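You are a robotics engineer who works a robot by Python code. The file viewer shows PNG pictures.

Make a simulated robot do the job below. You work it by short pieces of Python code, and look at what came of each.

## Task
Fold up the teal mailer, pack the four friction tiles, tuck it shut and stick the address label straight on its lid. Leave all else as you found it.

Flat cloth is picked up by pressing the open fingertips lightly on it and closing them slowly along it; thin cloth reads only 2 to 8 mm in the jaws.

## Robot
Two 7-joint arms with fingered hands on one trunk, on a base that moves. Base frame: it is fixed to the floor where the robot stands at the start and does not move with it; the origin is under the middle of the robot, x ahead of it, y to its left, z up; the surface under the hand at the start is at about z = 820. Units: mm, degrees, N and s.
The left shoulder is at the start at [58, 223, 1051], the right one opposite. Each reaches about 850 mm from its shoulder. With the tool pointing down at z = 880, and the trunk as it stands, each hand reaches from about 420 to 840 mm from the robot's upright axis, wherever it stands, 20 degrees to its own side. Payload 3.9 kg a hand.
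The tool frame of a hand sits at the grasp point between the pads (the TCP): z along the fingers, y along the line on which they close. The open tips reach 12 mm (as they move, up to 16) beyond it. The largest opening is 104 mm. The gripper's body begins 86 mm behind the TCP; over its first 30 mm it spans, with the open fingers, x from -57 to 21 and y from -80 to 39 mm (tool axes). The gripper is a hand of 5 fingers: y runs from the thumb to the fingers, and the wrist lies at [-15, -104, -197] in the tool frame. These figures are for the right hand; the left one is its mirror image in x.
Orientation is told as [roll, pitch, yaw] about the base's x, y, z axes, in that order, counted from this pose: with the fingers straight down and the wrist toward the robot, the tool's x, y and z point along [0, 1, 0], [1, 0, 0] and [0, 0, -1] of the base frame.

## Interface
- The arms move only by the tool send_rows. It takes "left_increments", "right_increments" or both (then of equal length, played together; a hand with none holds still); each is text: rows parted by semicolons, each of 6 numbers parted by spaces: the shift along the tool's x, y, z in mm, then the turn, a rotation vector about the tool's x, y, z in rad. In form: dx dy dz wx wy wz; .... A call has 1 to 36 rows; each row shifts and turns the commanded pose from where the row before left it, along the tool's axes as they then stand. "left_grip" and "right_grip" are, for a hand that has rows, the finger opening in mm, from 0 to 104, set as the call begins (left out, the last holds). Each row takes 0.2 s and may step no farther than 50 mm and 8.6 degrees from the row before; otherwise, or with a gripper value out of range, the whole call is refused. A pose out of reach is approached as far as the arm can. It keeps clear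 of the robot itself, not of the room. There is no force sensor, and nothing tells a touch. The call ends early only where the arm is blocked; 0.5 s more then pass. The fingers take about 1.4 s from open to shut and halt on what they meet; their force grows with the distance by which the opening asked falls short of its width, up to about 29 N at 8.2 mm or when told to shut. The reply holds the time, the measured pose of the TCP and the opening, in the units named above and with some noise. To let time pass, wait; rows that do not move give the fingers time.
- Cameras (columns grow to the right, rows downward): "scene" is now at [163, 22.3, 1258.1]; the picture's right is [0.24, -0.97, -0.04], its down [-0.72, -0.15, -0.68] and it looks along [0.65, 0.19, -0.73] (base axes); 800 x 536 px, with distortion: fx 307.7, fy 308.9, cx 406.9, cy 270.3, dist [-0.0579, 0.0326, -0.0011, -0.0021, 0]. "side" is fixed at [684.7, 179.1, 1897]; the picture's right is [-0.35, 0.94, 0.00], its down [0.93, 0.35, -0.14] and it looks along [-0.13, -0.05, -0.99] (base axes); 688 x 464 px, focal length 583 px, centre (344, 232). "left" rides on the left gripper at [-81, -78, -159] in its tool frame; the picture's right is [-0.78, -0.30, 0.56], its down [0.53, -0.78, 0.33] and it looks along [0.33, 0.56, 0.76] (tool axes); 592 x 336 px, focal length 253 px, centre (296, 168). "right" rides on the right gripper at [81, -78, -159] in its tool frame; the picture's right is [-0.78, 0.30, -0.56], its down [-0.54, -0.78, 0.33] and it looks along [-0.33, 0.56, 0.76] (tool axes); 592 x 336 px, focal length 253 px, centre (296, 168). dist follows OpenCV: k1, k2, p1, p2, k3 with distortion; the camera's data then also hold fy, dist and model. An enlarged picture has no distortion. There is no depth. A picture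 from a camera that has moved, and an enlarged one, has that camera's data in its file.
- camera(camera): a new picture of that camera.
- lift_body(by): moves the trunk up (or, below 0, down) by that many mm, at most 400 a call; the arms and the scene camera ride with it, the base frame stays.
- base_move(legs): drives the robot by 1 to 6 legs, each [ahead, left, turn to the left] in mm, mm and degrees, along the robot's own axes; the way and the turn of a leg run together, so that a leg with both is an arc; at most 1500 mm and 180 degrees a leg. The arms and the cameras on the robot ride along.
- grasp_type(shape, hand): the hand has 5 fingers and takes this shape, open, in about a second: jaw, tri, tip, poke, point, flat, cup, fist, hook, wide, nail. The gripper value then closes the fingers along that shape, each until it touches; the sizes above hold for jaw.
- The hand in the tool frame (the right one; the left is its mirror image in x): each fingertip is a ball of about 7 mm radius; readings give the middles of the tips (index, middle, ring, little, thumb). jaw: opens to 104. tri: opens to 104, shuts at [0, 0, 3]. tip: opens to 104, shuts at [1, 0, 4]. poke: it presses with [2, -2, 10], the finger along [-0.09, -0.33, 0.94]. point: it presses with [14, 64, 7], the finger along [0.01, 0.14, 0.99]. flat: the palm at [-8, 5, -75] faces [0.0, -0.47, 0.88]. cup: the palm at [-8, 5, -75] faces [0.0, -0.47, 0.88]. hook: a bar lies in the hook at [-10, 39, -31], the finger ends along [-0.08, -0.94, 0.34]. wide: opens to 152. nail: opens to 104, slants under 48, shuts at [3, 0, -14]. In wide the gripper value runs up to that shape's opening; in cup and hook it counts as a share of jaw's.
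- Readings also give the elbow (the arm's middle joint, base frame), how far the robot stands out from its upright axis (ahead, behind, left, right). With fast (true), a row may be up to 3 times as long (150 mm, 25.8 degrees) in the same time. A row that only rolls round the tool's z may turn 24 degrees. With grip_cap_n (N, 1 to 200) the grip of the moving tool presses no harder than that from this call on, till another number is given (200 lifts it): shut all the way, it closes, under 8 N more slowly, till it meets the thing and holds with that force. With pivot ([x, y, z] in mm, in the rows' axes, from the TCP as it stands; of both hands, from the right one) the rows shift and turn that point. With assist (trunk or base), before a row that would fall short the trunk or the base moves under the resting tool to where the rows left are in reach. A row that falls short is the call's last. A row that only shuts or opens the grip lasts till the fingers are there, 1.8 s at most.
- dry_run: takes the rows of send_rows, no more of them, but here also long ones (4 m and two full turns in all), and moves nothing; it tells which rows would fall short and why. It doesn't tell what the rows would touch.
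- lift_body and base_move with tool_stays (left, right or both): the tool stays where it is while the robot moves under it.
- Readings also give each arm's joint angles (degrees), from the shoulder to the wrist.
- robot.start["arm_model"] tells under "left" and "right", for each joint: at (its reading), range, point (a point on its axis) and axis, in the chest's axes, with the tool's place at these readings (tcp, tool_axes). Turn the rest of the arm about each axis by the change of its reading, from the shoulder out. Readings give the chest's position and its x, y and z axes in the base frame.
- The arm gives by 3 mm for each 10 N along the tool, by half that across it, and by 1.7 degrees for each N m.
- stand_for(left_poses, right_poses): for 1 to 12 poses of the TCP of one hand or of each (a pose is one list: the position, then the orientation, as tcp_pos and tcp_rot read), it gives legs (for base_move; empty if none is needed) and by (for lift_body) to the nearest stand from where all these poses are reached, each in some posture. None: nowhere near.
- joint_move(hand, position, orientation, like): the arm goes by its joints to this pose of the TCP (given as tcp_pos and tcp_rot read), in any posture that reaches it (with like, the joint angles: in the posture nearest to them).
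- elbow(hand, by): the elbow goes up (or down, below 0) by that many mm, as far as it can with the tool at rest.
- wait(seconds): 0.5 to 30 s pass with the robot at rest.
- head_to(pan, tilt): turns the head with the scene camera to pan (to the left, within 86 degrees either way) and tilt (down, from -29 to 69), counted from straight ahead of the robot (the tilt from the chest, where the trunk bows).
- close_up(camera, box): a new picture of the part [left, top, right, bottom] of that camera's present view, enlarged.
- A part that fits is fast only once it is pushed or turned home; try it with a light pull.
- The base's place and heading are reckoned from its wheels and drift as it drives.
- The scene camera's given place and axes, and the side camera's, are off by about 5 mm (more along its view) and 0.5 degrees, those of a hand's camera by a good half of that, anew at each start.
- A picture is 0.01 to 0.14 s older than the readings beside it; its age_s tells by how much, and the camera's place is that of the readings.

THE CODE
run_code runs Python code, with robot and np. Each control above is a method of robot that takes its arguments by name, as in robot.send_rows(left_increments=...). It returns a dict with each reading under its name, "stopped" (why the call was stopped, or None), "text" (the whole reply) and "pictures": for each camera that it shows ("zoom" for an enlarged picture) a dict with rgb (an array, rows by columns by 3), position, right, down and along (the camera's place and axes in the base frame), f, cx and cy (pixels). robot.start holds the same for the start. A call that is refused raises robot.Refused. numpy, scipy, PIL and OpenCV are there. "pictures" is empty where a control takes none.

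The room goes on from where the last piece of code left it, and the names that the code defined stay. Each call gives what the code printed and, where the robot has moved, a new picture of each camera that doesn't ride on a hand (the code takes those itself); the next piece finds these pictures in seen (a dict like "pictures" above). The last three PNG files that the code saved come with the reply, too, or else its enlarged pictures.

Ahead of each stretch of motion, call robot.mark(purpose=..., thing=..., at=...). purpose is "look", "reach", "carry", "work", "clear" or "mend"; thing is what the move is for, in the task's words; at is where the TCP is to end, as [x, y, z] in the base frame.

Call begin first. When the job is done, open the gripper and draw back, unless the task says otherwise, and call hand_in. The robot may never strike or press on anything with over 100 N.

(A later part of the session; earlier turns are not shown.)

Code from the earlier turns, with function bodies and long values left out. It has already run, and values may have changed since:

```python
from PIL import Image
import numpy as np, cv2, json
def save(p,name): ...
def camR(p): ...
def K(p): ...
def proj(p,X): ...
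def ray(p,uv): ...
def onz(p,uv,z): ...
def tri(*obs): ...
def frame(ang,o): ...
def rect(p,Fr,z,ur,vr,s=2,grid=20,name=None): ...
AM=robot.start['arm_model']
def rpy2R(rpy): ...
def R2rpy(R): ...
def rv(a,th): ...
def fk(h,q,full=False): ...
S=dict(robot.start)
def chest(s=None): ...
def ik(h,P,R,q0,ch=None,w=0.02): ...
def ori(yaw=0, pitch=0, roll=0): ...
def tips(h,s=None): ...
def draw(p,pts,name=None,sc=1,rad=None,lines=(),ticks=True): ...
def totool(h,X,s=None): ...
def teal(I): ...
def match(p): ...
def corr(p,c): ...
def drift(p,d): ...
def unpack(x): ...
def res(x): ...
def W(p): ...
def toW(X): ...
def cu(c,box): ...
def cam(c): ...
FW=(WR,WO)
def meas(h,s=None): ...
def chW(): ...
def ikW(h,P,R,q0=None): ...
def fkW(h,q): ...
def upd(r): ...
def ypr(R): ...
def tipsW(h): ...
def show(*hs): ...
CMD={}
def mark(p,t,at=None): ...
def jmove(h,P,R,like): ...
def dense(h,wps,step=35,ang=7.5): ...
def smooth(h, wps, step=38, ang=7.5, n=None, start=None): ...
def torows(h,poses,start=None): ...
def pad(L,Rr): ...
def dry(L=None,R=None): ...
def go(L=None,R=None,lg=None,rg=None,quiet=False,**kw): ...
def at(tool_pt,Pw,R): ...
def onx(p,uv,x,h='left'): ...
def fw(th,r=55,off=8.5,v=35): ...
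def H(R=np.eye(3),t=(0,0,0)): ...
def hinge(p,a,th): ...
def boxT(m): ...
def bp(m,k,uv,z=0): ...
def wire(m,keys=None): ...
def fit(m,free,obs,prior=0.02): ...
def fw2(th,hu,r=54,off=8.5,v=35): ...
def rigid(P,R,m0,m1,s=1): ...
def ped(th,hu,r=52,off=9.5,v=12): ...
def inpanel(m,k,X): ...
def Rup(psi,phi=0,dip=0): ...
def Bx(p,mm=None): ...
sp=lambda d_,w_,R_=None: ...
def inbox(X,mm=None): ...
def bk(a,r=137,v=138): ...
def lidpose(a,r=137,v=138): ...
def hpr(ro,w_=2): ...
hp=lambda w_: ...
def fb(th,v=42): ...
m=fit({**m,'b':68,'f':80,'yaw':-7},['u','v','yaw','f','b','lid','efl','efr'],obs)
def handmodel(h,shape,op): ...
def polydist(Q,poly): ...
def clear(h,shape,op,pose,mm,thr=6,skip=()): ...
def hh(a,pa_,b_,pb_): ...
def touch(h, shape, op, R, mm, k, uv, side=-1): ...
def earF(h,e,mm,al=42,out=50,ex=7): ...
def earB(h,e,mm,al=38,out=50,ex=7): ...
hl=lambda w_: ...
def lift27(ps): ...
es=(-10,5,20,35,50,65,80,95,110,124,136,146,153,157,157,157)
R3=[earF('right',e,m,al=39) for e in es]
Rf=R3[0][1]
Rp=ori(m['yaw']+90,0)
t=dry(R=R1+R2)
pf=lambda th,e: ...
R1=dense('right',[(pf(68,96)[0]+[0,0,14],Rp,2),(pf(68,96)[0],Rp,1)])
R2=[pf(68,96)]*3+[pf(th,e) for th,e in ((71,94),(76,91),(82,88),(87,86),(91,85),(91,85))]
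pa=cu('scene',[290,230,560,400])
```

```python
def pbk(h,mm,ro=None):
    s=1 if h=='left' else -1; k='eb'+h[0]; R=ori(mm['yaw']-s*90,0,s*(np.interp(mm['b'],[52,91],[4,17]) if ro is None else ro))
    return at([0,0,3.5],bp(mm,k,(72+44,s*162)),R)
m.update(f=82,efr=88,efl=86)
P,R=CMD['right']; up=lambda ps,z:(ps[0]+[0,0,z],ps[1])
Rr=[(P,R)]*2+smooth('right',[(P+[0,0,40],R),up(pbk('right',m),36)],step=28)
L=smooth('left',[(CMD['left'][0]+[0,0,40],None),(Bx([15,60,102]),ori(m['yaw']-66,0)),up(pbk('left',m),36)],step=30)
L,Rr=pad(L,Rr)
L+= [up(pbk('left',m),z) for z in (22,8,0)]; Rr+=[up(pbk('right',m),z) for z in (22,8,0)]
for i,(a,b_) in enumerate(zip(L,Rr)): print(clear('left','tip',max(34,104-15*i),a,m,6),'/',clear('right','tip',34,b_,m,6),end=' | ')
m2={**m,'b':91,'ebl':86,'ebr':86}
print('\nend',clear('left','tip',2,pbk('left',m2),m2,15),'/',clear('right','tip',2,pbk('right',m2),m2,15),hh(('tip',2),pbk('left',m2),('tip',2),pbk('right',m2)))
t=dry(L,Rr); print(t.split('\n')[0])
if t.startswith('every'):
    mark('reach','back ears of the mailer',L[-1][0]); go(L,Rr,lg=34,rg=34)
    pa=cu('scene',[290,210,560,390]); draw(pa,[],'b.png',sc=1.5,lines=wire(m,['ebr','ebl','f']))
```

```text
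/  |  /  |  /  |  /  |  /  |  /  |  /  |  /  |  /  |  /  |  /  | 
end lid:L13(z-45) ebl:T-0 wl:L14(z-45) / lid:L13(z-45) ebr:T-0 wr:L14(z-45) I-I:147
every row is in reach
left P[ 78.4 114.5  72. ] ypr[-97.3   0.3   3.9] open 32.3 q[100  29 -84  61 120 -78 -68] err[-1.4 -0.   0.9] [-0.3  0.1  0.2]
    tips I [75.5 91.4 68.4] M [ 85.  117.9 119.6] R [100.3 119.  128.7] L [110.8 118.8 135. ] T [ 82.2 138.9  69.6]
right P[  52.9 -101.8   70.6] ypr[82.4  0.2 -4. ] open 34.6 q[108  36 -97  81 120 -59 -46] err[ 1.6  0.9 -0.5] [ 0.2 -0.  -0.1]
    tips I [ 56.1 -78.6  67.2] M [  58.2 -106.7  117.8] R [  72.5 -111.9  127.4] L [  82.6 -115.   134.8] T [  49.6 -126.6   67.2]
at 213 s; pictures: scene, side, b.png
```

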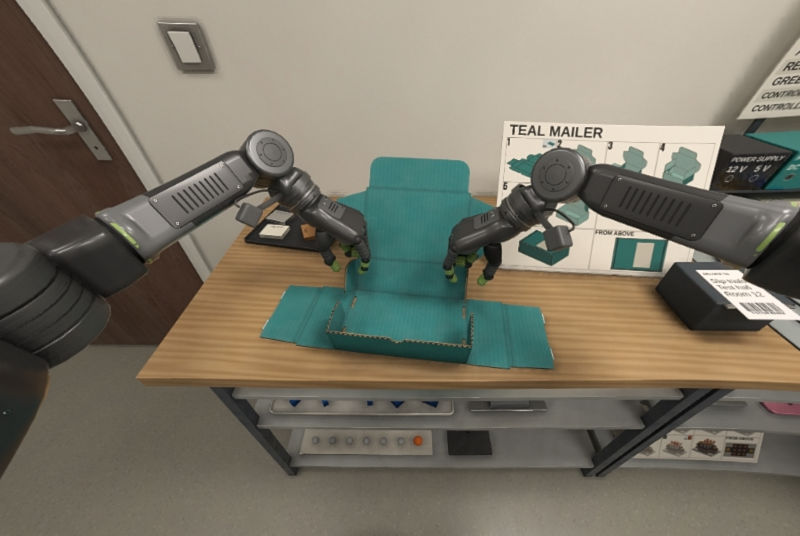

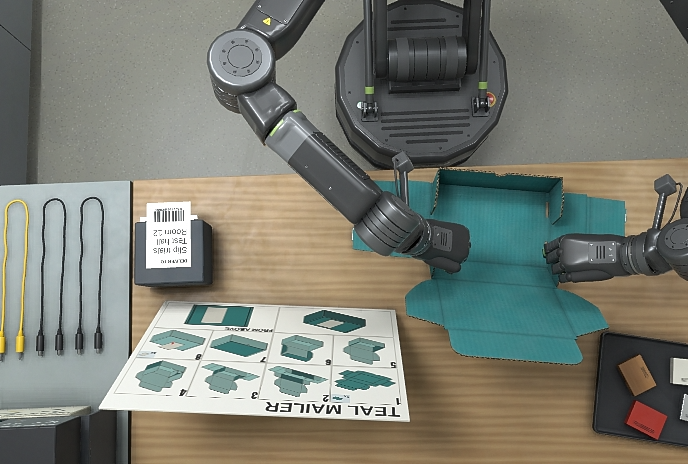

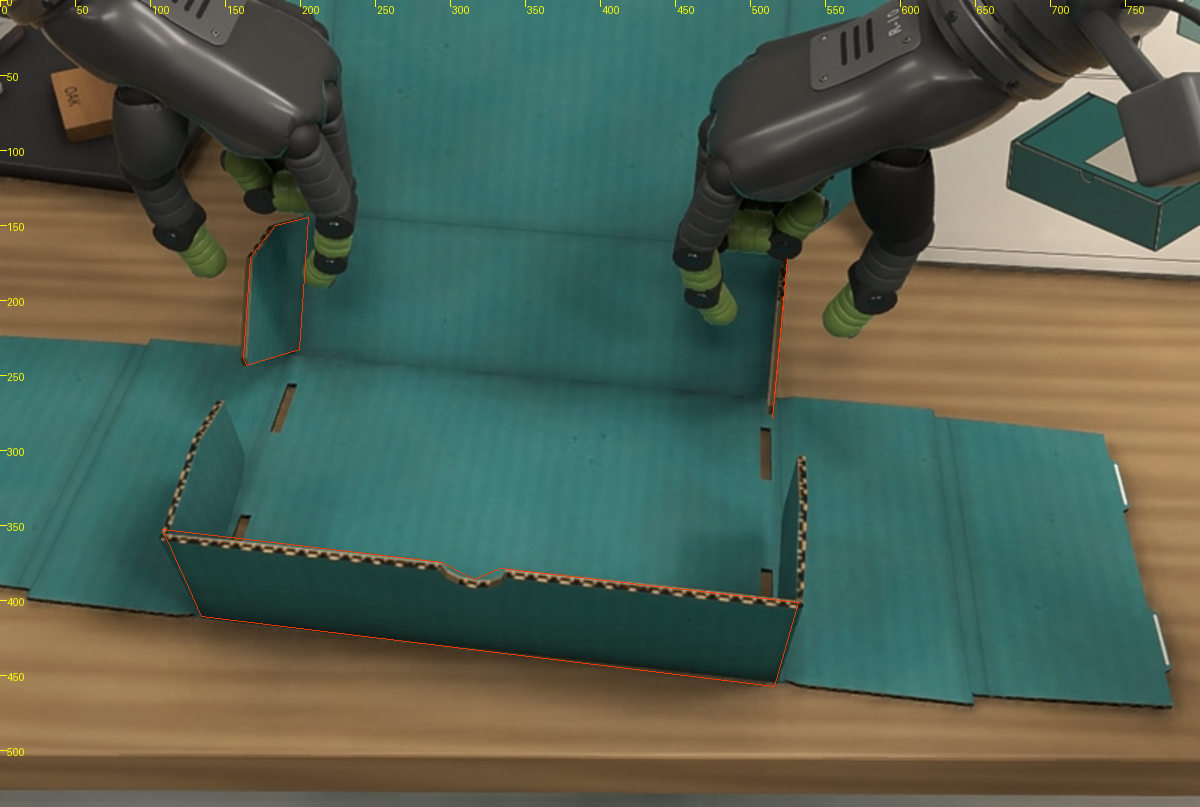

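```python
import inspect
print(m)
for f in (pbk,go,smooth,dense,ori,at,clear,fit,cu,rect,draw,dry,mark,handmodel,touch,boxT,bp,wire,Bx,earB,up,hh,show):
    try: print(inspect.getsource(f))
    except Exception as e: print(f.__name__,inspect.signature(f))
show('left','right')
p1=cu('side',[335,120,665,380]); p2=cu('scene',[290,210,560,390])
```

```text
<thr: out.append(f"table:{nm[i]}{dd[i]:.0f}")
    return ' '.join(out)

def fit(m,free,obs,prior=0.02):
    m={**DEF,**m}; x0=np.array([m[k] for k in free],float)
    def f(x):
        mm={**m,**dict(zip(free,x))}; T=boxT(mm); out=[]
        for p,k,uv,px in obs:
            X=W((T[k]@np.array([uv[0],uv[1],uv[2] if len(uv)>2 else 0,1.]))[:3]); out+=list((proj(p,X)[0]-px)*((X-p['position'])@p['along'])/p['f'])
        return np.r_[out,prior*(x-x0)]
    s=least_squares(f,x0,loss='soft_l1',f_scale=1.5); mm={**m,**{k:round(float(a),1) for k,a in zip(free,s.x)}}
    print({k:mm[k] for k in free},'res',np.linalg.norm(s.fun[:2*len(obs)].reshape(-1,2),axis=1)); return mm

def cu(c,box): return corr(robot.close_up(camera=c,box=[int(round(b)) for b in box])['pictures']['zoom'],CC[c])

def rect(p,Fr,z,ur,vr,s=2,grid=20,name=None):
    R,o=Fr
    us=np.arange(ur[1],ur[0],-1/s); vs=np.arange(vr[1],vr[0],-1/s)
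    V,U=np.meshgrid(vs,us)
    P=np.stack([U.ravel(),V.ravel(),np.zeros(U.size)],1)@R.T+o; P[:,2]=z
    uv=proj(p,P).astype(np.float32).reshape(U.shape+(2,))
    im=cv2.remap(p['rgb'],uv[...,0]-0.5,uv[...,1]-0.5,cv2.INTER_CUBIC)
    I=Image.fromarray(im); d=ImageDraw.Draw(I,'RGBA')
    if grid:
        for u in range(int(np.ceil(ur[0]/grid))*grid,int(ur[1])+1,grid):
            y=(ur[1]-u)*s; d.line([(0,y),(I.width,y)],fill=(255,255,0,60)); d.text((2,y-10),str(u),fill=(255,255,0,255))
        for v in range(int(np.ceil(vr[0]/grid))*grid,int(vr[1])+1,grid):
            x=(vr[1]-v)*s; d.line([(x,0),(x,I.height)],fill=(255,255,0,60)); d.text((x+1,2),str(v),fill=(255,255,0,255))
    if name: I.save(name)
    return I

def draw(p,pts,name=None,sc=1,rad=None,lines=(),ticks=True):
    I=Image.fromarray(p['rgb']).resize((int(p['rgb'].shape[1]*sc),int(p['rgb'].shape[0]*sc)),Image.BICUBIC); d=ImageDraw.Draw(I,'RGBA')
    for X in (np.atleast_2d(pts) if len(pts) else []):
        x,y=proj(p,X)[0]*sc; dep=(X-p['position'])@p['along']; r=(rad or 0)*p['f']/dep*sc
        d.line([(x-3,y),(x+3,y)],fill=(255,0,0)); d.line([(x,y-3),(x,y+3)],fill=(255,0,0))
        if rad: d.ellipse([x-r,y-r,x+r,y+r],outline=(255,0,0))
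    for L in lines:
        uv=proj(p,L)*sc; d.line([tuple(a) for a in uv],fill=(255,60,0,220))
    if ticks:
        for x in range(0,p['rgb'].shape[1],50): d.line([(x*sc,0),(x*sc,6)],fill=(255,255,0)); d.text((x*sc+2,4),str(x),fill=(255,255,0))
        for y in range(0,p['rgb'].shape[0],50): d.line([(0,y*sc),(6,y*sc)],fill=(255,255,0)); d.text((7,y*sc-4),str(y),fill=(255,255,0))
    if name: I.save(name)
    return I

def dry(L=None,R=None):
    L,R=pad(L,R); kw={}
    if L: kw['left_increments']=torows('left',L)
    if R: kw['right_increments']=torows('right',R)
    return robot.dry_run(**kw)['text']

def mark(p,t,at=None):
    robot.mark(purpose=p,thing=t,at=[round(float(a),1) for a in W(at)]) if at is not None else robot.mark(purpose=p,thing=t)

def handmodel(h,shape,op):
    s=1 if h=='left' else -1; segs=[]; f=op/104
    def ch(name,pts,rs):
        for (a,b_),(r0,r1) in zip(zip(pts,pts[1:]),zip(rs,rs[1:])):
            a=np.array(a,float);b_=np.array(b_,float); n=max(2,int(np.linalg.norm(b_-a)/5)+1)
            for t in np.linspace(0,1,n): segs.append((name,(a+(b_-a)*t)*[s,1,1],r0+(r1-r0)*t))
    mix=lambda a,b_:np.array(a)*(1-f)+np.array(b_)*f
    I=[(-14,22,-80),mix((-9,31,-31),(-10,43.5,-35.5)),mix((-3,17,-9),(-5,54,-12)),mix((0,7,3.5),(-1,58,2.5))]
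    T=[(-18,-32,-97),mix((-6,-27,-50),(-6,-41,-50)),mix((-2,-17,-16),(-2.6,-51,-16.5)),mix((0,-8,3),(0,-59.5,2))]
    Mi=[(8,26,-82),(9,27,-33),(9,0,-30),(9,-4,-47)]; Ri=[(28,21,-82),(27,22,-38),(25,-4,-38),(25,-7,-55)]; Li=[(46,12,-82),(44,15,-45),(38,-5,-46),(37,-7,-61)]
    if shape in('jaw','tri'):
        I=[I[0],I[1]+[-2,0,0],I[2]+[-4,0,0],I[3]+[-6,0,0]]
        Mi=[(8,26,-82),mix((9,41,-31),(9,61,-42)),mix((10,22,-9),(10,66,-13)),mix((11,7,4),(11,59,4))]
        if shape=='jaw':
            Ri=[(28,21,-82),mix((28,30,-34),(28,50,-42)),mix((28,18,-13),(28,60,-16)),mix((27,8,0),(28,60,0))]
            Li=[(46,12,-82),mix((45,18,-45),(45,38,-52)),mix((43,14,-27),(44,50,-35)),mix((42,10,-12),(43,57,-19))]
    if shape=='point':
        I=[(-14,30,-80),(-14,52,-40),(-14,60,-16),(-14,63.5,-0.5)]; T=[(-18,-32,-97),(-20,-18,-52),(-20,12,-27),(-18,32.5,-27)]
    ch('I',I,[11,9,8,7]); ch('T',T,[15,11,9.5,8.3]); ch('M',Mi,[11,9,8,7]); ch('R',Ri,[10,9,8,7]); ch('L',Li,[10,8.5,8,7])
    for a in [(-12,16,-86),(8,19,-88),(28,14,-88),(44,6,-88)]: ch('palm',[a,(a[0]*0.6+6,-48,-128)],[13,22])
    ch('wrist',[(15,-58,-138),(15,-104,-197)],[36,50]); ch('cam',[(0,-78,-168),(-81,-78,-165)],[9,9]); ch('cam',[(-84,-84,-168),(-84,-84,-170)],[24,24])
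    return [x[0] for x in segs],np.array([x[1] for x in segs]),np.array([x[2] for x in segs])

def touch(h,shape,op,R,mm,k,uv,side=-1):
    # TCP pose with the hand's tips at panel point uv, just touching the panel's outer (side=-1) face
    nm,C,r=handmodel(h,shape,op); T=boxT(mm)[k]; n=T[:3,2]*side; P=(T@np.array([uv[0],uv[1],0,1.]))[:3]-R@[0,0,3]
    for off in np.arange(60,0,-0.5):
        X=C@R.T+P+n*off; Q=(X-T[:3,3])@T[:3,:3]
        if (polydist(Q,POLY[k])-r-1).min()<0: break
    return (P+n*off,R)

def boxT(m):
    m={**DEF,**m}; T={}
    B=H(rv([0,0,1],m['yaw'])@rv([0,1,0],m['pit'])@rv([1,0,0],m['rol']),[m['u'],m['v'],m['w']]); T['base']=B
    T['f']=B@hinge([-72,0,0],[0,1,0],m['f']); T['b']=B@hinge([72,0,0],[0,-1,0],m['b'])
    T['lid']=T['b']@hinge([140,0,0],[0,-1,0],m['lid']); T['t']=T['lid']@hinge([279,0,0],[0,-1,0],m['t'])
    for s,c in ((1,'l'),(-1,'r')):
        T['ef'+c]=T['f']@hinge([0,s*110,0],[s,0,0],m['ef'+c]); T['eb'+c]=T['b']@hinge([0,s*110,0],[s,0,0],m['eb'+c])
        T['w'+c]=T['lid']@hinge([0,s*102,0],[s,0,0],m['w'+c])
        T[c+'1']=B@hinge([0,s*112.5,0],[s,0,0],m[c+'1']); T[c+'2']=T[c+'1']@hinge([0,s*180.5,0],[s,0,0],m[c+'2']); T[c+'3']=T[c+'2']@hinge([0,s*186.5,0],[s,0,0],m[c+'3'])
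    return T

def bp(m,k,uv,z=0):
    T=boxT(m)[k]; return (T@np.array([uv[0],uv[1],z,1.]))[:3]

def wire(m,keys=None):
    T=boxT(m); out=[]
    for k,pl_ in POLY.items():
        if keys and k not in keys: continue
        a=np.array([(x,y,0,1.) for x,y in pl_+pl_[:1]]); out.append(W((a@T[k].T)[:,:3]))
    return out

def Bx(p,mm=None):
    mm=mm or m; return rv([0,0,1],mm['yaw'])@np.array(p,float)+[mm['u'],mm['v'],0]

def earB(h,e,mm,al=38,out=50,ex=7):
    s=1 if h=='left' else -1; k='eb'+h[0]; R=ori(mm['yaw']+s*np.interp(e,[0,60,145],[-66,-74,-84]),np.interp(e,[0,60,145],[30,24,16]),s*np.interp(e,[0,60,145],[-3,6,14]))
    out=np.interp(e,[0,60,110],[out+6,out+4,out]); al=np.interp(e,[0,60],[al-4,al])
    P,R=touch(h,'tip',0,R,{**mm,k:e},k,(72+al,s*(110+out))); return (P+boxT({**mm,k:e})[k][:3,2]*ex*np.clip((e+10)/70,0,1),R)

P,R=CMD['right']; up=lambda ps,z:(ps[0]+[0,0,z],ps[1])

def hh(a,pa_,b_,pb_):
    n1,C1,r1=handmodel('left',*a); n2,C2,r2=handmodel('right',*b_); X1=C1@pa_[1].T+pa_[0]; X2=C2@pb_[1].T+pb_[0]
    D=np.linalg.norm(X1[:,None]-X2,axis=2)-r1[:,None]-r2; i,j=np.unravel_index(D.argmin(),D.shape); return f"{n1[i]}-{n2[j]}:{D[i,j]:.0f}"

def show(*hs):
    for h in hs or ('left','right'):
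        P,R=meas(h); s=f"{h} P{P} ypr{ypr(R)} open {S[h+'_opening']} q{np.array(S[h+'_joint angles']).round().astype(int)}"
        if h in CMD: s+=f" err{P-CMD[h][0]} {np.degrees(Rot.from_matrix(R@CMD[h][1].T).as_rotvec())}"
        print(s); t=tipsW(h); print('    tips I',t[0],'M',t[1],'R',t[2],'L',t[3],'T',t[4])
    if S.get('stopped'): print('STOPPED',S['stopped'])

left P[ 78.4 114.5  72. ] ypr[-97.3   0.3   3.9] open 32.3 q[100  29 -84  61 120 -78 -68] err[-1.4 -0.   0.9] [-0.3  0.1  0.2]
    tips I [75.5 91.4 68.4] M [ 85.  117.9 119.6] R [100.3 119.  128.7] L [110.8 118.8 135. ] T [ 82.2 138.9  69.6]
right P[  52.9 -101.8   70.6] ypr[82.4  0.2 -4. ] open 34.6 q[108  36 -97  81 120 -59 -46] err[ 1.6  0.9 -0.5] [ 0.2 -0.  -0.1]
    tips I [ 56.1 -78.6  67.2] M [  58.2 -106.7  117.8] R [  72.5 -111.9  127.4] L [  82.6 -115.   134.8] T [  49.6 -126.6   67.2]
at 213 s; pictures: 259_zoom.png, 260_zoom.png
```

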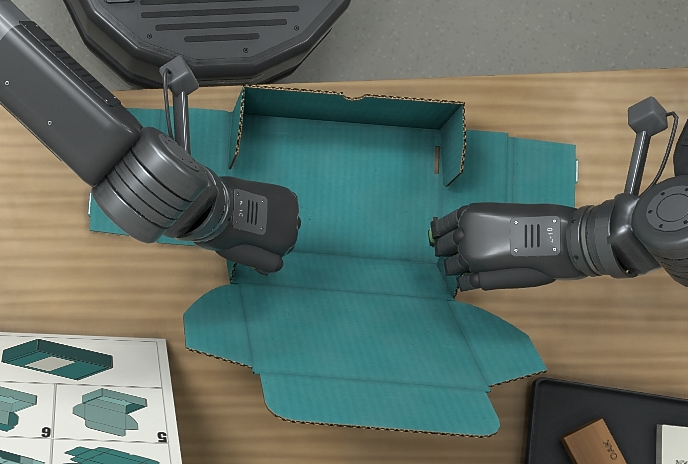

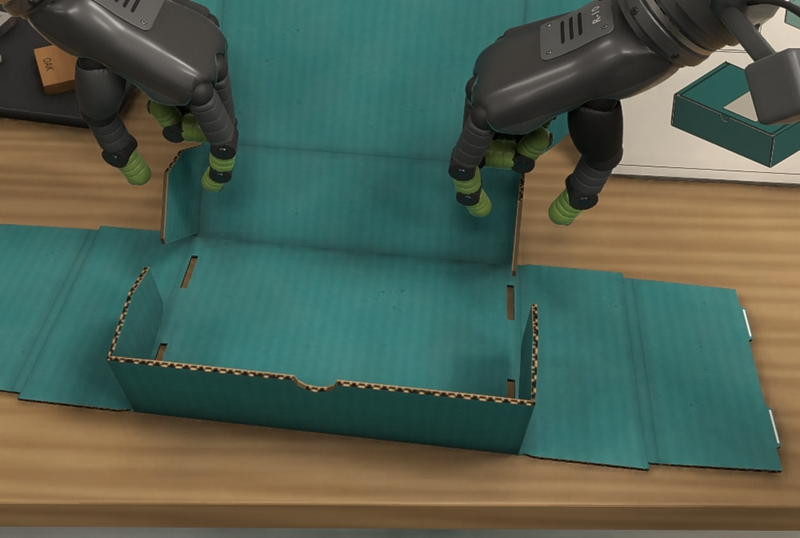

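```python
seq=[]
for t in [0.12,0.3,0.5,0.7,0.88,1.0]:
    seq.append({**m,'b':52+39*t,'ebl':86,'ebr':95-9*t})
m1=seq[-1]
for t in [0.08,0.25,0.5,0.75,0.92,1.0]:
    seq.append({**m1,'u':7.5+(-68-7.5)*t,'v':9.4+(8-9.4)*t,'yaw':-7.5*(1-t)})
L=[pbk('left',x) for x in seq]; R=[pbk('right',x) for x in seq]
print(CMD['left'][0],L[0][0],CMD['right'][0],R[0][0])
print(dry(L,R))
for x,a,b_ in zip(seq,L,R): print(round(x['b']),a[0],b_[0],clear('left','tip',2,a,x,skip=('ebl',)),'|',clear('right','tip',2,b_,x,skip=('ebr',)))
```

```text
[ 79.8 114.5  71.1] [ 74.4 115.2  69.7] [  51.3 -102.7   71.1] [  45.6 -103.    69.7]
every row is in reach
left fingertips at the last pose, as now bent (base frame): [[343.0, 444.0, 865.0], [326.0, 467.0, 917.0], [337.0, 475.0, 929.0], [345.0, 479.0, 938.0], [323.0, 489.0, 866.0]]
right fingertips at the last pose, as now bent (base frame): [[414.0, 280.0, 864.0], [419.0, 252.0, 915.0], [432.0, 254.0, 927.0], [441.0, 256.0, 937.0], [433.0, 235.0, 865.0]]
57 [ 74.4 115.2  69.7] [  45.6 -103.    69.7]  | 
64 [ 66.5 116.2  66.9] [  37.5 -103.4   66.9]  | 
72 [ 58.2 117.3  62.6] [  28.9 -103.9   62.7]  | 
79 [ 50.5 118.3  57.3] [  21.  -104.5   57.3]  | 
86 [ 44.3 119.2  51.6] [  14.7 -105.2   51.6]  | 
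91 [ 40.5 119.7  47.4] [  10.9 -105.6   47.4]  | 
91 [ 33.3 119.9  47.4] [   6.  -105.7   47.4]  | 
91 [ 18.  120.3  47.4] [  -4.3 -105.8   47.4]  | 
91 [ -4.5 120.9  47.4] [ -19.4 -105.9   47.4]  | 
91 [-27.1 121.3  47.4] [ -34.5 -105.8   47.4]  | 
91 [-42.4 121.5  47.4] [ -44.8 -105.7   47.4]  | 
91 [-49.7 121.6  47.4] [ -49.7 -105.6   47.4]  |
at 213 s; pictures: scene, side
```

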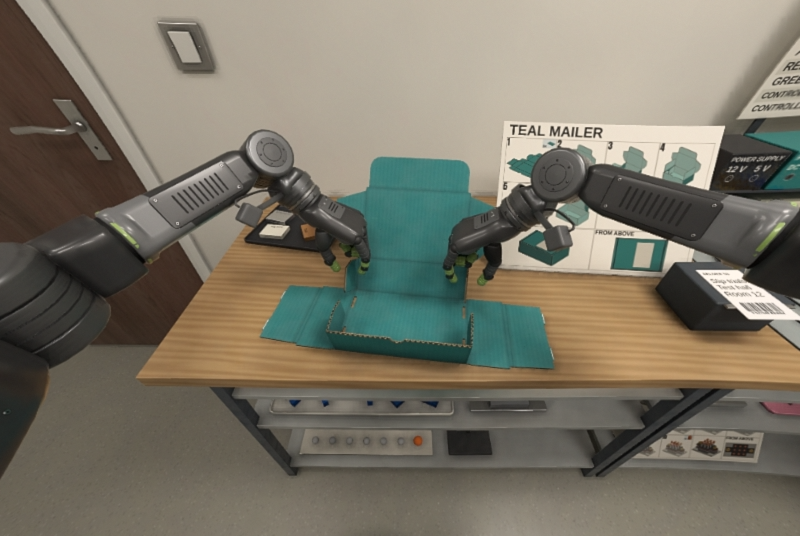

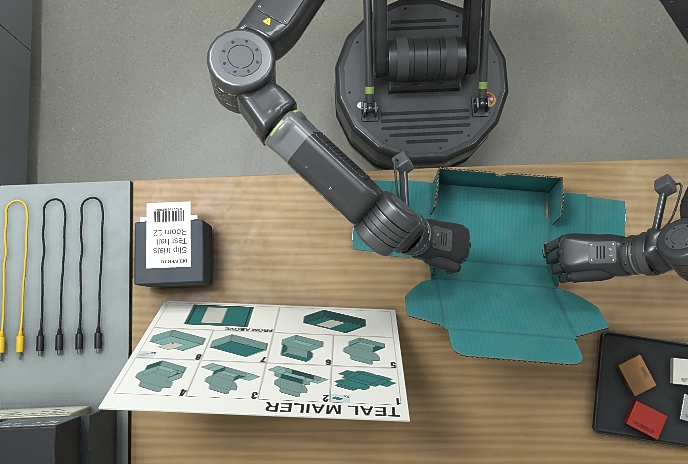

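```python
mark('work','teal mailer: back wall, by its ears',L[5][0])
go([CMD['left']]*3,[CMD['right']]*3,lg=0,rg=0,grip_cap_n=9)
go(L[:6],R[:6])
m=m1
p1=cu('side',[335,120,665,380]); p2=cu('scene',[290,210,560,390])
draw(p1,[],'a.png',lines=wire(m));draw(p2,[],'b.png',lines=wire(m))
```

```text
left P[ 78.5 116.3  71.9] ypr[-97.2   0.3   3.9] open 0.0 q[100  29 -84  61 120 -78 -69] err[-1.3  1.8  0.8] [-0.3  0.1  0.3]
    tips I [ 77.4 113.1  68. ] M [ 83.4 117.9 131.1] R [ 99.2 118.9 138.2] L [111.1 118.6 144.1] T [ 79.9 124.6  69. ]
right P[  52.5 -102.2   69.9] ypr[82.4  0.2 -4. ] open 0.0 q[108  36 -97  81 120 -58 -46] err[ 1.2  0.5 -1.2] [ 0.2 -0.  -0.1]
    tips I [ 50.  -99.4  65.5] M [  56.4 -106.   129.4] R [  71.2 -110.5  137.1] L [  83.1 -112.6  143. ] T [  50.  -113.3   67.2]
left P[ 39.3 121.1  49.7] ypr[-97.5   0.2  16.9] open 0.0 q[ 98  43 -85  89 112 -60 -64] err[-1.2  1.5  2.3] [-0.2  0.1 -0. ]
    tips I [ 39.1 117.8  45.7] M [ 30.9 124.4 108.5] R [ 44.7 125.6 118.9] L [ 55.  125.4 127.3] T [ 41.4 129.4  47. ]
right P[  12.5 -104.7   47. ] ypr[ 82.5   0.1 -17.2] open 0.0 q[ 112   45 -105  104  101  -42  -33] err[ 1.6  0.9 -0.4] [ 0.1 -0.2 -0. ]
    tips I [  11.6 -103.2   43.1] M [   2.8 -106.6  106. ] R [  16.6 -109.   117.5] L [  25.7 -112.7  125.4] T [  11.  -115.    44.2]
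at 218 s; pictures: scene, side, a.png, b.png
```

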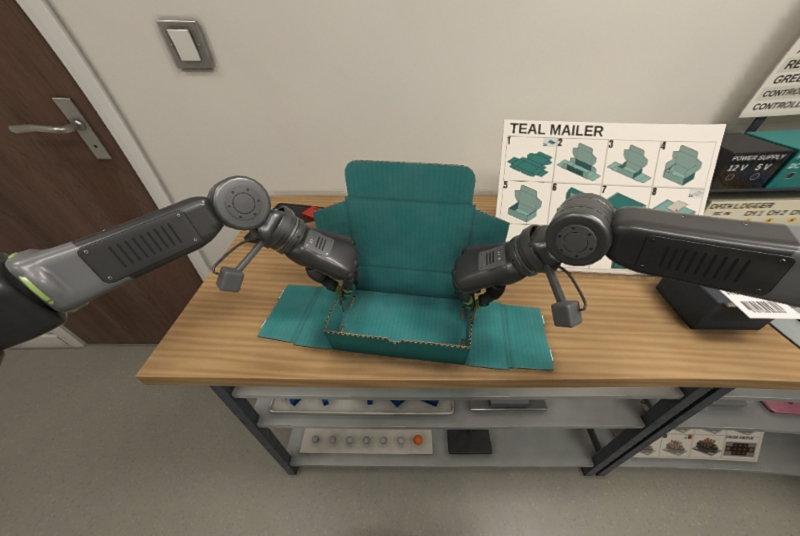

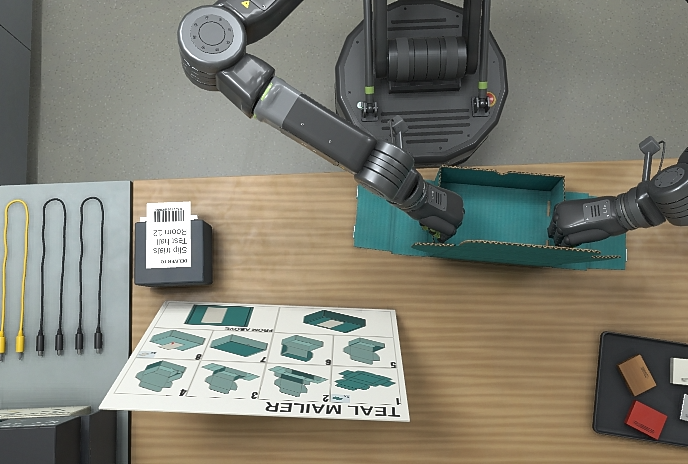

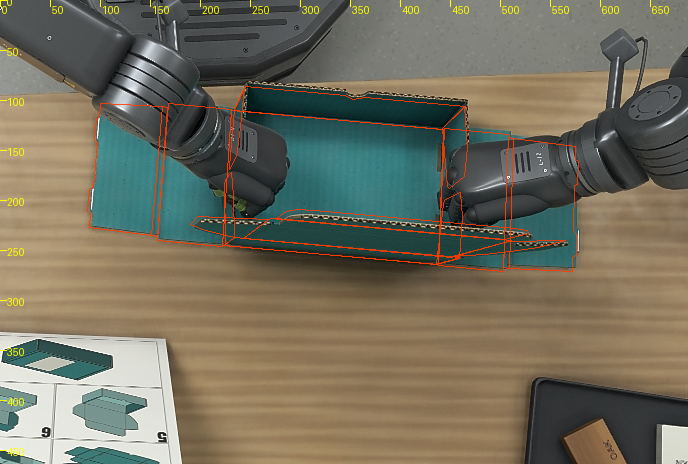

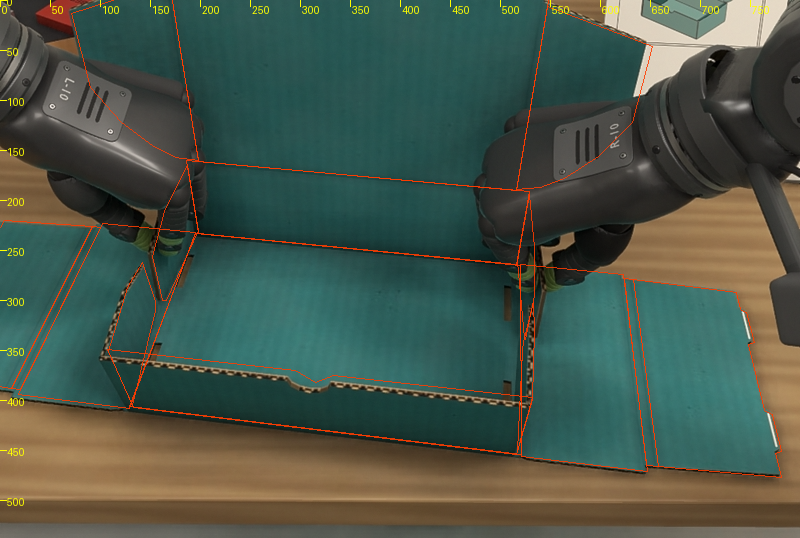

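```python
mark('carry','teal mailer to the table edge',L[-1][0])
go(L[6:],R[6:])
m={**seq[-1],'f':77,'ebr':80,'ebl':82}
p1=cu('side',[335,95,665,355]); p2=cu('scene',[270,240,570,440])
draw(p1,[],'a.png',lines=wire(m));draw(p2,[],'b.png',lines=wire(m))
```

```text
left P[-52.  122.3  49.9] ypr[-89.9   0.2  17.3] open 0.0 q[100  55 -88 115  99 -52 -39] err[-2.3  0.7  2.5] [-0.2 -0.3  0.1]
    tips I [-52.8 117.1  46.4] M [-61.2 124.4 108.6] R [-47.3 126.4 119.1] L [-37.5 128.6 127.6] T [-50.9 130.8  47.2]
right P[ -49.1 -105.6   47.8] ypr[ 89.9   0.1 -17. ] open 0.0 q[ 112   51 -103  115  101  -43  -35] err[ 0.6 -0.   0.4] [ 0.1 -0.  -0.1]
    tips I [ -50.2 -104.2   43.9] M [ -58.2 -108.7  106.8] R [ -44.2 -109.4  118.3] L [ -34.7 -111.8  126.1] T [ -48.1 -115.3   45.6]
at 220 s; pictures: scene, side, a.png, b.png
```

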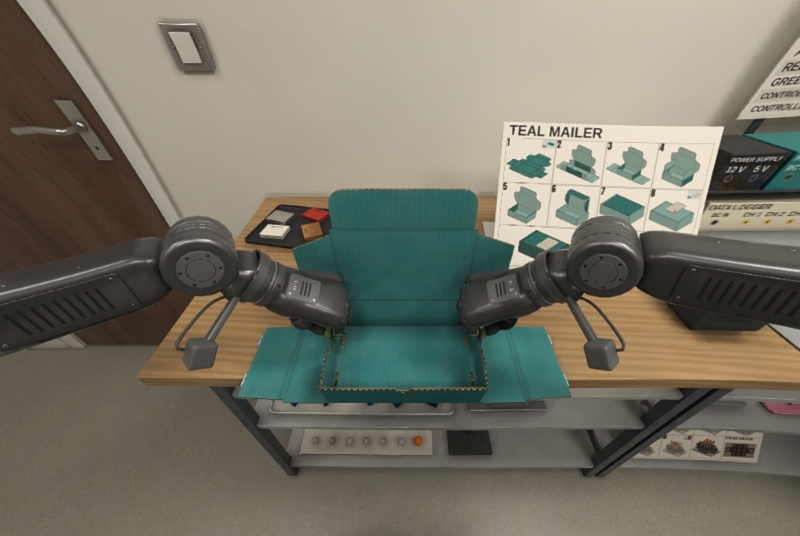

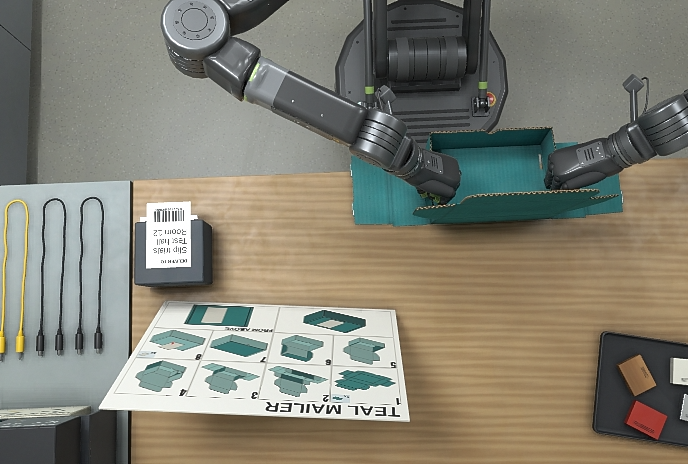

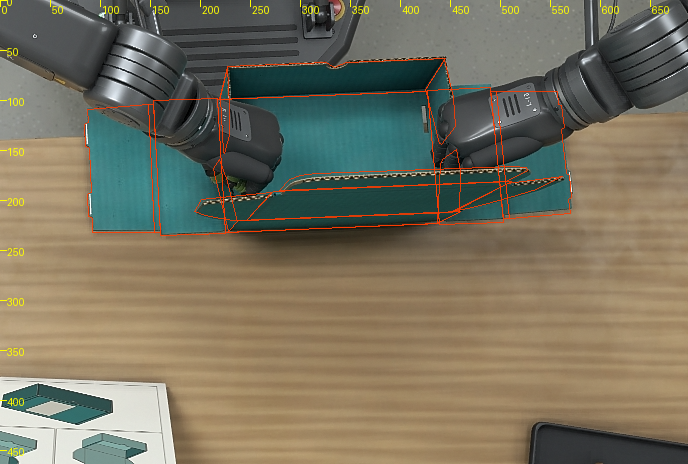

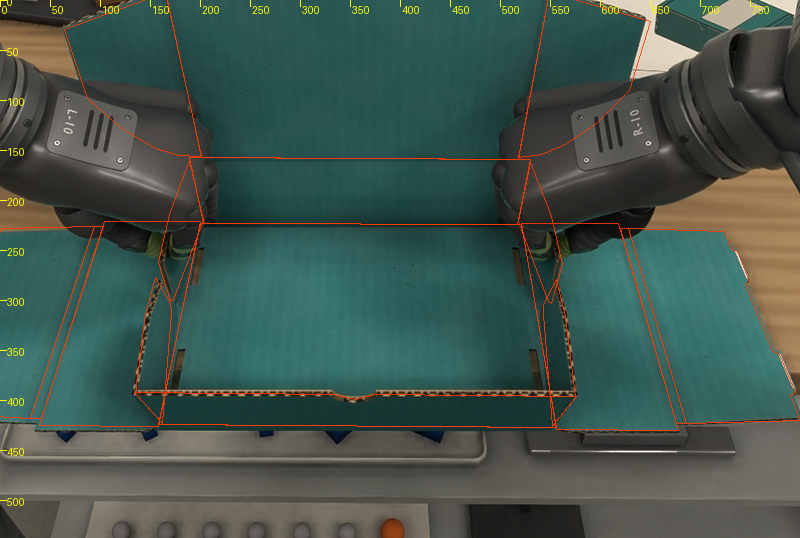

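```python
ps=cu('side',[340,140,480,240]); pr=cu('scene',[470,310,590,410]); pl=cu('scene',[225,310,345,410])
a=rect(pr,FW,822.3,(-150,20),(-270,-90),4,10); b=rect(pl,FW,822.3,(-150,20),(100,280),4,10); c=rect(ps,FW,822.3,(-150,20),(-270,-90),4,10)
I=Image.new('RGB',(a.width*2,a.height)); I.paste(b,(0,0)); I.paste(a,(a.width,0)); I.save('a.png'); c.save('b.png')
def IXp(h,op): 
    f=op/104; return np.array([(-1 if h=='left' else 1)*f,7+51*f,3.5-f])
def THp(h,op):
    f=op/104; return np.array([0,-8-51.5*f,3-f])
for yaw in (45,60,75):
    for pit in (30,40,50):
        P,R=at(IXp('right',104),[-122,-228,-10],ori(yaw,pit,0)); r=ikW('right',P,R); print(yaw,pit,P,r)
```

```text
45 30 [-157.7 -265.1  -36.8] (array([ 128.1,  107.8, -147. ,  130.7,  122.4,  -14.6,  -63.4]), np.float64(0.04304312661000613))
45 40 [-153.8 -261.3  -45.4] (array([  81.5,   95.7, -117.6,  125.7,   48.5,   24.1,   10.1]), np.float64(0.046511782384090865))
45 50 [-149.  -256.4  -52.8] (array([  85.4,   89.6, -129.9,  119.5,   55.6,   41.6,    0.1]), np.float64(0.025666481372663294))
60 30 [-146.9 -273.1  -36.8] (array([ 116.3,   95.5, -136. ,  118.9,  159.5,  -29.2,  -99.3]), np.float64(0.049857050450651454))
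60 40 [-144.2 -268.4  -45.4] (array([ 126.7,  100.2, -147. ,  119. ,  164. ,  -31.2, -106.7]), np.float64(23.64054911507403))
60 50 [-140.7 -262.4  -52.8] (array([  95.9,   84.8, -135.2,  107.9,   32. ,   49. ,   25.8]), np.float64(0.029817245984879833))
75 30 [-134.4 -278.   -36.8] (array([  90.9,   85.8, -109.2,  106.5,  163.1,  -46.7, -105. ]), np.float64(0.03156499347850617))
75 40 [-132.9 -272.7  -45.4] (array([  18.1,   79.5,  -35.3,  101.1,  164. ,  -53.8, -109.4]), np.float64(0.09739793940325034))
75 50 [-131.2 -266.1  -52.8] (array([   8.9,   69.6,  -23.9,   95.1,  164. ,  -61.6, -112.1]), np.float64(0.053403691679969605))
at 220 s; pictures: a.png, b.png
```

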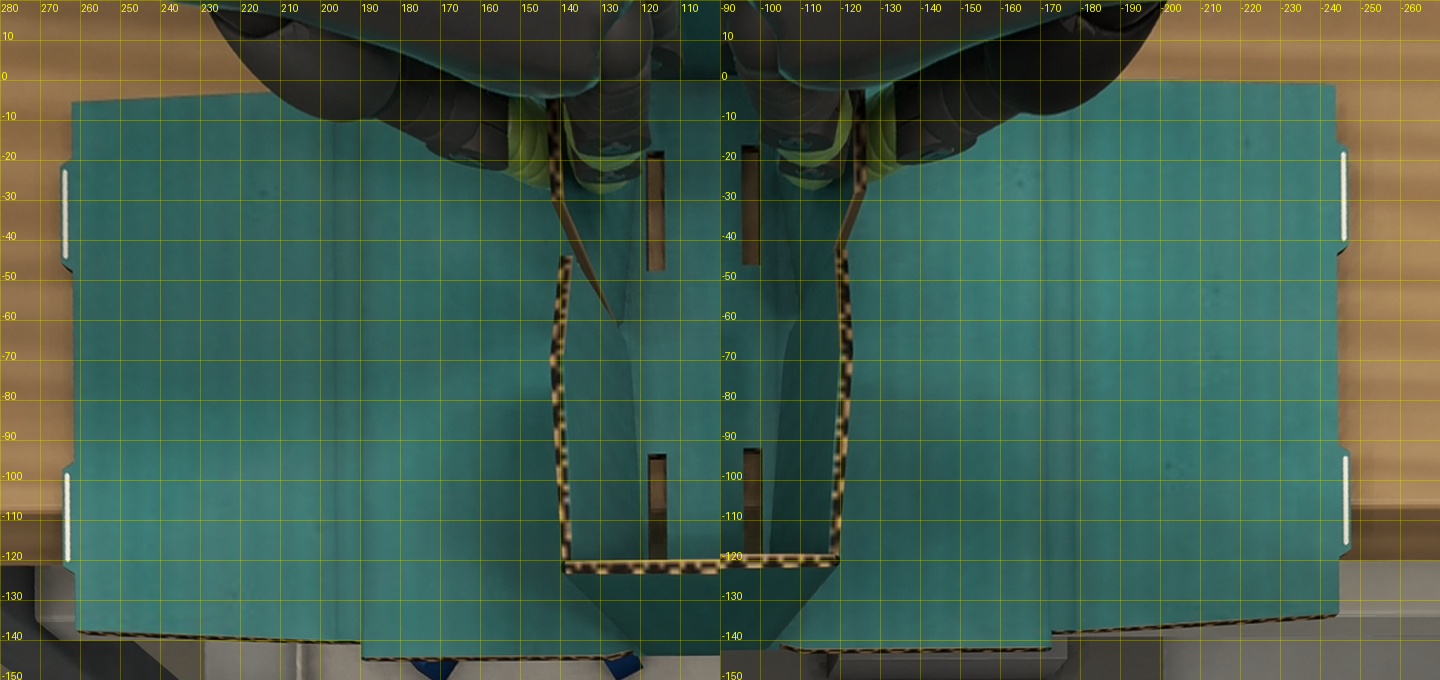

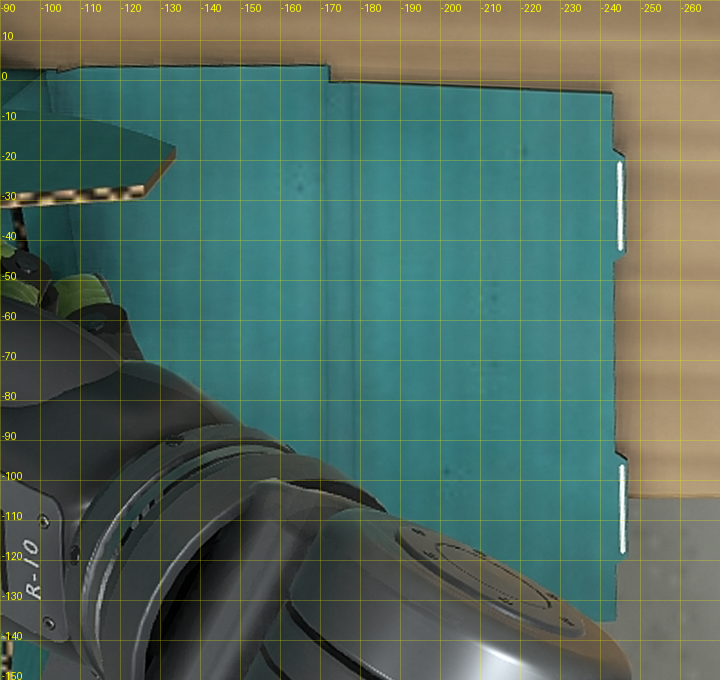

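```python
m.update(u=-69.5,v=9.3,yaw=0.4)
am=robot.start['arm_model']['right']
print([j['range'] for j in am['joints']] if 'joints' in am else am.keys())
```

```text
dict_keys(['at', 'range', 'point', 'axis', 'slides', 'tcp', 'tool_axes'])
(h, P, R, q0, ch=None, w=0.02)
at 220 s; pictures: none, as the robot has not moved
```

```python
print(AM['right']['range'],AM['left']['range'])
def chain(h,poses,q0=None,pr=False):
    q=np.array(S[h+'_joint angles']) if q0 is None else np.array(q0,float); out=[]
    rg=np.array(AM[h]['range'])
    for P,R in poses:
        q,e=ikW(h,P,R,q); out.append((q,e))
        if pr: print(P.round(),ypr(R),q.round(),round(e,1))
    return out
def rel_seq():
    return [{**m,'b':b,'ebl':80,'ebr':78} for b in (88,83,78,74,72)]
m.update(b=92,ebl=80,ebr=78)
for yaw,pit,rol in [(60,30,0),(60,40,0),(75,35,0),(75,35,-20),(90,30,-20),(90,35,-30),(90,40,-40),(80,40,-30),(70,40,-30),(70,40,20)]:
    hook=at(IXp('right',104),[-122,-228,-10],ori(yaw,pit,rol)); pre=at(IXp('right',104),[-128,-268,-4],ori(yaw,pit,rol))
    path=smooth('right',[(np.array([-50,-110,110.]),ori(90,0,-15)),(np.array([-140,-250,80.]),ori(yaw,pit*0.6,rol*0.6)),pre,hook])
    t=dry(None,path); o=chain('right',path)
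    print(yaw,pit,rol,len(path),o[-1][0].round(),round(max(e for q,e in o),1),t[:150].replace('\n',' '),'|',clear('right','tip',104,hook,m))
```

```text
[[-66.0, 170.0], [-23.0, 147.0], [-147.0, 147.0], [2.0, 144.0], [-164.0, 164.0], [-115.0, 115.0], [-172.0, 172.0]] [[-66.0, 170.0], [-23.0, 147.0], [-147.0, 147.0], [2.0, 144.0], [-164.0, 164.0], [-115.0, 115.0], [-172.0, 172.0]]
60 30 0 12 [ 117.   96. -136.  119.  159.  -29.  -99.] 0.0 every row is in reach right fingertips at the last pose, as now bent (base frame): [[397.0, 69.0, 781.0], [403.0, 32.0, 833.0], [418.0, 26.0, 838.0],  | r3:I-9(z-12) table:L1
60 40 0 13 [ 127.  100. -147.  119.  164.  -31. -107.] 23.6 every row is in reach right fingertips at the last pose, as now bent (base frame): [[397.0, 75.0, 774.0], [402.0, 30.0, 818.0], [418.0, 23.0, 823.0],  | r3:I-9(z-17)
75 35 0 12 [  20.   82.  -35.  104.  159.  -51. -104.] 0.4 every row is in reach right fingertips at the last pose, as now bent (base frame): [[409.0, 71.0, 777.0], [425.0, 33.0, 825.0], [442.0, 31.0, 831.0],  | r3:I-8(z-17) table:R-15
75 35 -20 12 [ 127.   99. -147.  119.  164.  -30. -122.] 12.9 every row is in reach right fingertips at the last pose, as now bent (base frame): [[409.0, 71.0, 777.0], [404.0, 30.0, 825.0], [417.0, 25.0, 835.0],  | r3:I-7(z-17)
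90 30 -20 12 [  28.   85.  -44.  107.  160.  -47. -121.] 0.4 every row is in reach right fingertips at the last pose, as now bent (base frame): [[421.0, 72.0, 781.0], [425.0, 35.0, 833.0], [439.0, 34.0, 843.0],  | r3:I-9(z-17) table:R-8
90 35 -30 12 [ 129.   96. -147.  116.  164.  -37. -130.] 27.7 every row is in reach right fingertips at the last pose, as now bent (base frame): [[420.0, 74.0, 777.0], [415.0, 31.0, 823.0], [428.0, 27.0, 834.0],  | r3:I-6(z-17) table:L-4
90 40 -40 12 [ 129.  105. -147.  120.  164.  -33. -136.] 45.7 every row is in reach right fingertips at the last pose, as now bent (base frame): [[419.0, 77.0, 773.0], [406.0, 29.0, 812.0], [417.0, 22.0, 823.0],  | r3:I-2(z-17)
80 40 -30 12 [ 128.  105. -147.  121.  164.  -29. -129.] 33.8 every row is in reach right fingertips at the last pose, as now bent (base frame): [[412.0, 75.0, 774.0], [401.0, 29.0, 816.0], [413.0, 22.0, 826.0],  | r3:I-4(z-17)
70 40 -30 12 [ 126.  110. -147.  127.  164.  -19. -130.] 30.5 every row is in reach right fingertips at the last pose, as now bent (base frame): [[405.0, 74.0, 773.0], [385.0, 31.0, 815.0], [396.0, 22.0, 826.0],  | r3:I-3(z-12)
70 40 20 13 [ 43.  74. -59.  90. 163. -68. -95.] 0.0 every row is in reach right fingertips at the last pose, as now bent (base frame): [[404.0, 74.0, 774.0], [438.0, 36.0, 813.0], [455.0, 36.0, 813.0],  | r3:I-7(z-12) table:R-36
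at 220 s; pictures: scene, side
```

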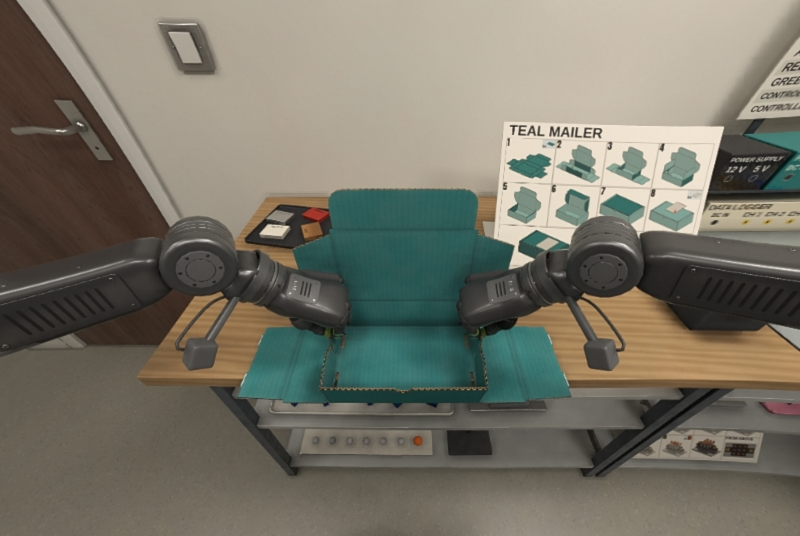

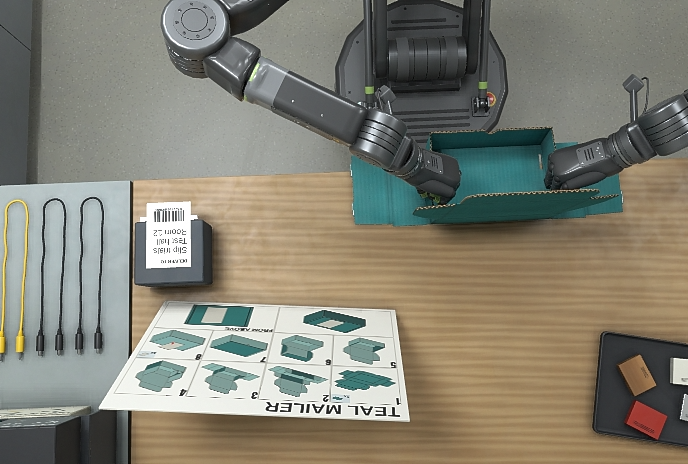

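```python
def sw(h,y,z,ub,mm=None):
    # W point from side-wall coordinates: y outward from the side crease, z up, ub along the box
    s=1 if h=='left' else -1; return Bx([ub,s*(112.5+y),z],mm)
def so(h,yaw,pit,rol=0,mm=None):
    s=1 if h=='left' else -1; return ori((mm or m)['yaw']-s*yaw,pit,s*rol)
def tipyz(t1,phi,r,off=8.5):
    d=lambda a:np.array([np.cos(np.radians(a)),np.sin(np.radians(a))])
    return np.array([0,1.])+68*d(t1)+6*d(t1+phi/2)+r*d(t1+phi)+off*d(t1+phi-90)
def ipose(h,op,yz,ub,yaw,pit,rol=0): return at(IXp(h,op),sw(h,yz[0],yz[1],ub),so(h,yaw,pit,rol))
# slow release of the back wall
mc={**m,'u':-68,'v':8,'yaw':0,'ebl':86,'ebr':86}
rs=[{**mc,'b':b} for b in (88,83,78,74,72)]
L1=[pbk('left',x) for x in rs]; R1=[pbk('right',x) for x in rs]
m2={**m,'b':72}
hold=(Bx([6,42,4.5]),ori(m['yaw']-52,0,0))
Lw=[(L1[-1][0]+[-2,-2,32],ori(-88,0,8)),(Bx([8,62,104]),ori(-66,0,3)),(hold[0]+[0,2,55],hold[1]),(hold[0]+[0,0,14],hold[1])]
L2=smooth('left',Lw,start=L1[-1],step=32)
Rw=[(R1[-1][0]+[-3,-4,32],ori(88,4,-9)),ipose('right',104,(15,112),-10,78,15,8),ipose('right',104,(135,70),-62,60,28,6),ipose('right',104,(172,0),-72,55,35,5),ipose('right',104,(128,-27),-54,55,35,5)]
R2=smooth('right',Rw,start=R1[-1],step=40)
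print(len(L2),len(R2)); print(dry(L1+L2,R1+R2)[:200])
LL,RR=pad(L2,R2)
for i,(a,b_) in enumerate(zip(LL,RR)):
    op=min(104,15*(i+1)); print(i,a[0].round(),b_[0].round(),clear('left','tip',op,a,m2),'|',clear('right','tip',op,b_,m2),'|',hh(('tip',op),a,('tip',op),b_))
o=chain('right',R1+R2,pr=True)
```

```text
9 11
every row is in reach
left fingertips at the last pose, as now bent (base frame): [[351.0, 392.0, 836.0], [349.0, 404.0, 899.0], [355.0, 419.0, 905.0], [359.0, 431.0, 910.0], [340.0, 399.0, 837.0]]
ri
0 [-33. 121.  82.] [ -34. -108.   88.] ebl:T2 |  | I-I:146
1 [-36. 117.  97.] [ -48. -124.   97.]  |  | I-I:157
2 [-46. 103. 101.] [ -78. -159.   99.]  |  | I-I:179
3 [-57.  85. 103.] [-102. -192.   98.]  |  | I-I:191
4 [-62.  71. 104.] [-124. -226.   86.]  |  | I-I:210
5 [-63.  60.  89.] [-142. -259.   67.]  |  | I-I:230
6 [-64.  54.  62.] [-155. -284.   45.]  |  | I-I:249
7 [-64.  52.  36.] [-162. -304.   11.]  |  | I-I:271
8 [-64.  51.  18.] [-167. -316.  -27.]  |  | I-I:286
9 [-64.  51.  18.] [-159. -298.  -50.]  |  | I-I:269
10 [-64.  51.  18.] [-149. -272.  -58.]  | r3:I5(z-26) | I-I:244
[ -47. -106.   50.] [ 90.  -0. -16.] [ 112.   50. -103.  113.  103.  -45.  -37.] 0.0
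[ -43. -106.   54.] [ 90.   -0.  -14.3] [ 111.   49. -102.  111.  106.  -46.  -38.] 0.0
[ -38. -106.   58.] [ 90.   -0.  -12.7] [ 111.   48. -101.  108.  109.  -48.  -40.] 0.0
[ -34. -106.   61.] [ 90.   -0.  -11.3] [ 111.   48. -100.  106.  111.  -50.  -41.] 0.0
[ -32. -106.   62.] [ 90.   -0.  -10.7] [ 111.   47. -100.  105.  112.  -51.  -42.] 0.0
[ -34. -108.   88.] [88.7  2.7 -9.6] [112.  49. -98. 105. 116. -52. -42.] 0.0
[ -48. -124.   97.] [84.8  7.7 -8.9] [112.  55. -97. 110. 117. -49. -40.] 0.0
[ -78. -159.   99.] [80.4 12.8 -8.4] [111.  67. -97. 118. 119. -45. -41.] 0.0
[-102. -192.   98.] [75.7 17.1 -8. ] [110.  78. -97. 123. 121. -43. -43.] 0.0
[-124. -226.   86.] [70.8 20.8 -7.7] [108.  89. -98. 127. 124. -40. -49.] 0.0
[-142. -259.   67.] [65.7 24.4 -7. ] [ 107.   98. -103.  129.  130.  -37.  -59.] 0.0
[-155. -284.   45.] [60.5 28.  -6. ] [ 108.  105. -110.  129.  137.  -34.  -70.] 0.0
[-162. -304.   11.] [58.2 31.2 -5.6] [ 114.  109. -123.  125.  145.  -33.  -86.] 0.0
[-167. -316.  -27.] [55.8 34.5 -5.1] [ 123.  112. -138.  120.  152.  -34.  -99.] 0.0
[-159. -298.  -50.] [55.4 35.  -5. ] [ 126.  107. -147.  120.  161.  -28. -109.] 0.0
[-149. -272.  -58.] [55.4 35.  -5. ] [ 123.  102. -147.  123.  164.  -20. -111.] 11.9
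at 220 s; pictures: scene, side
```

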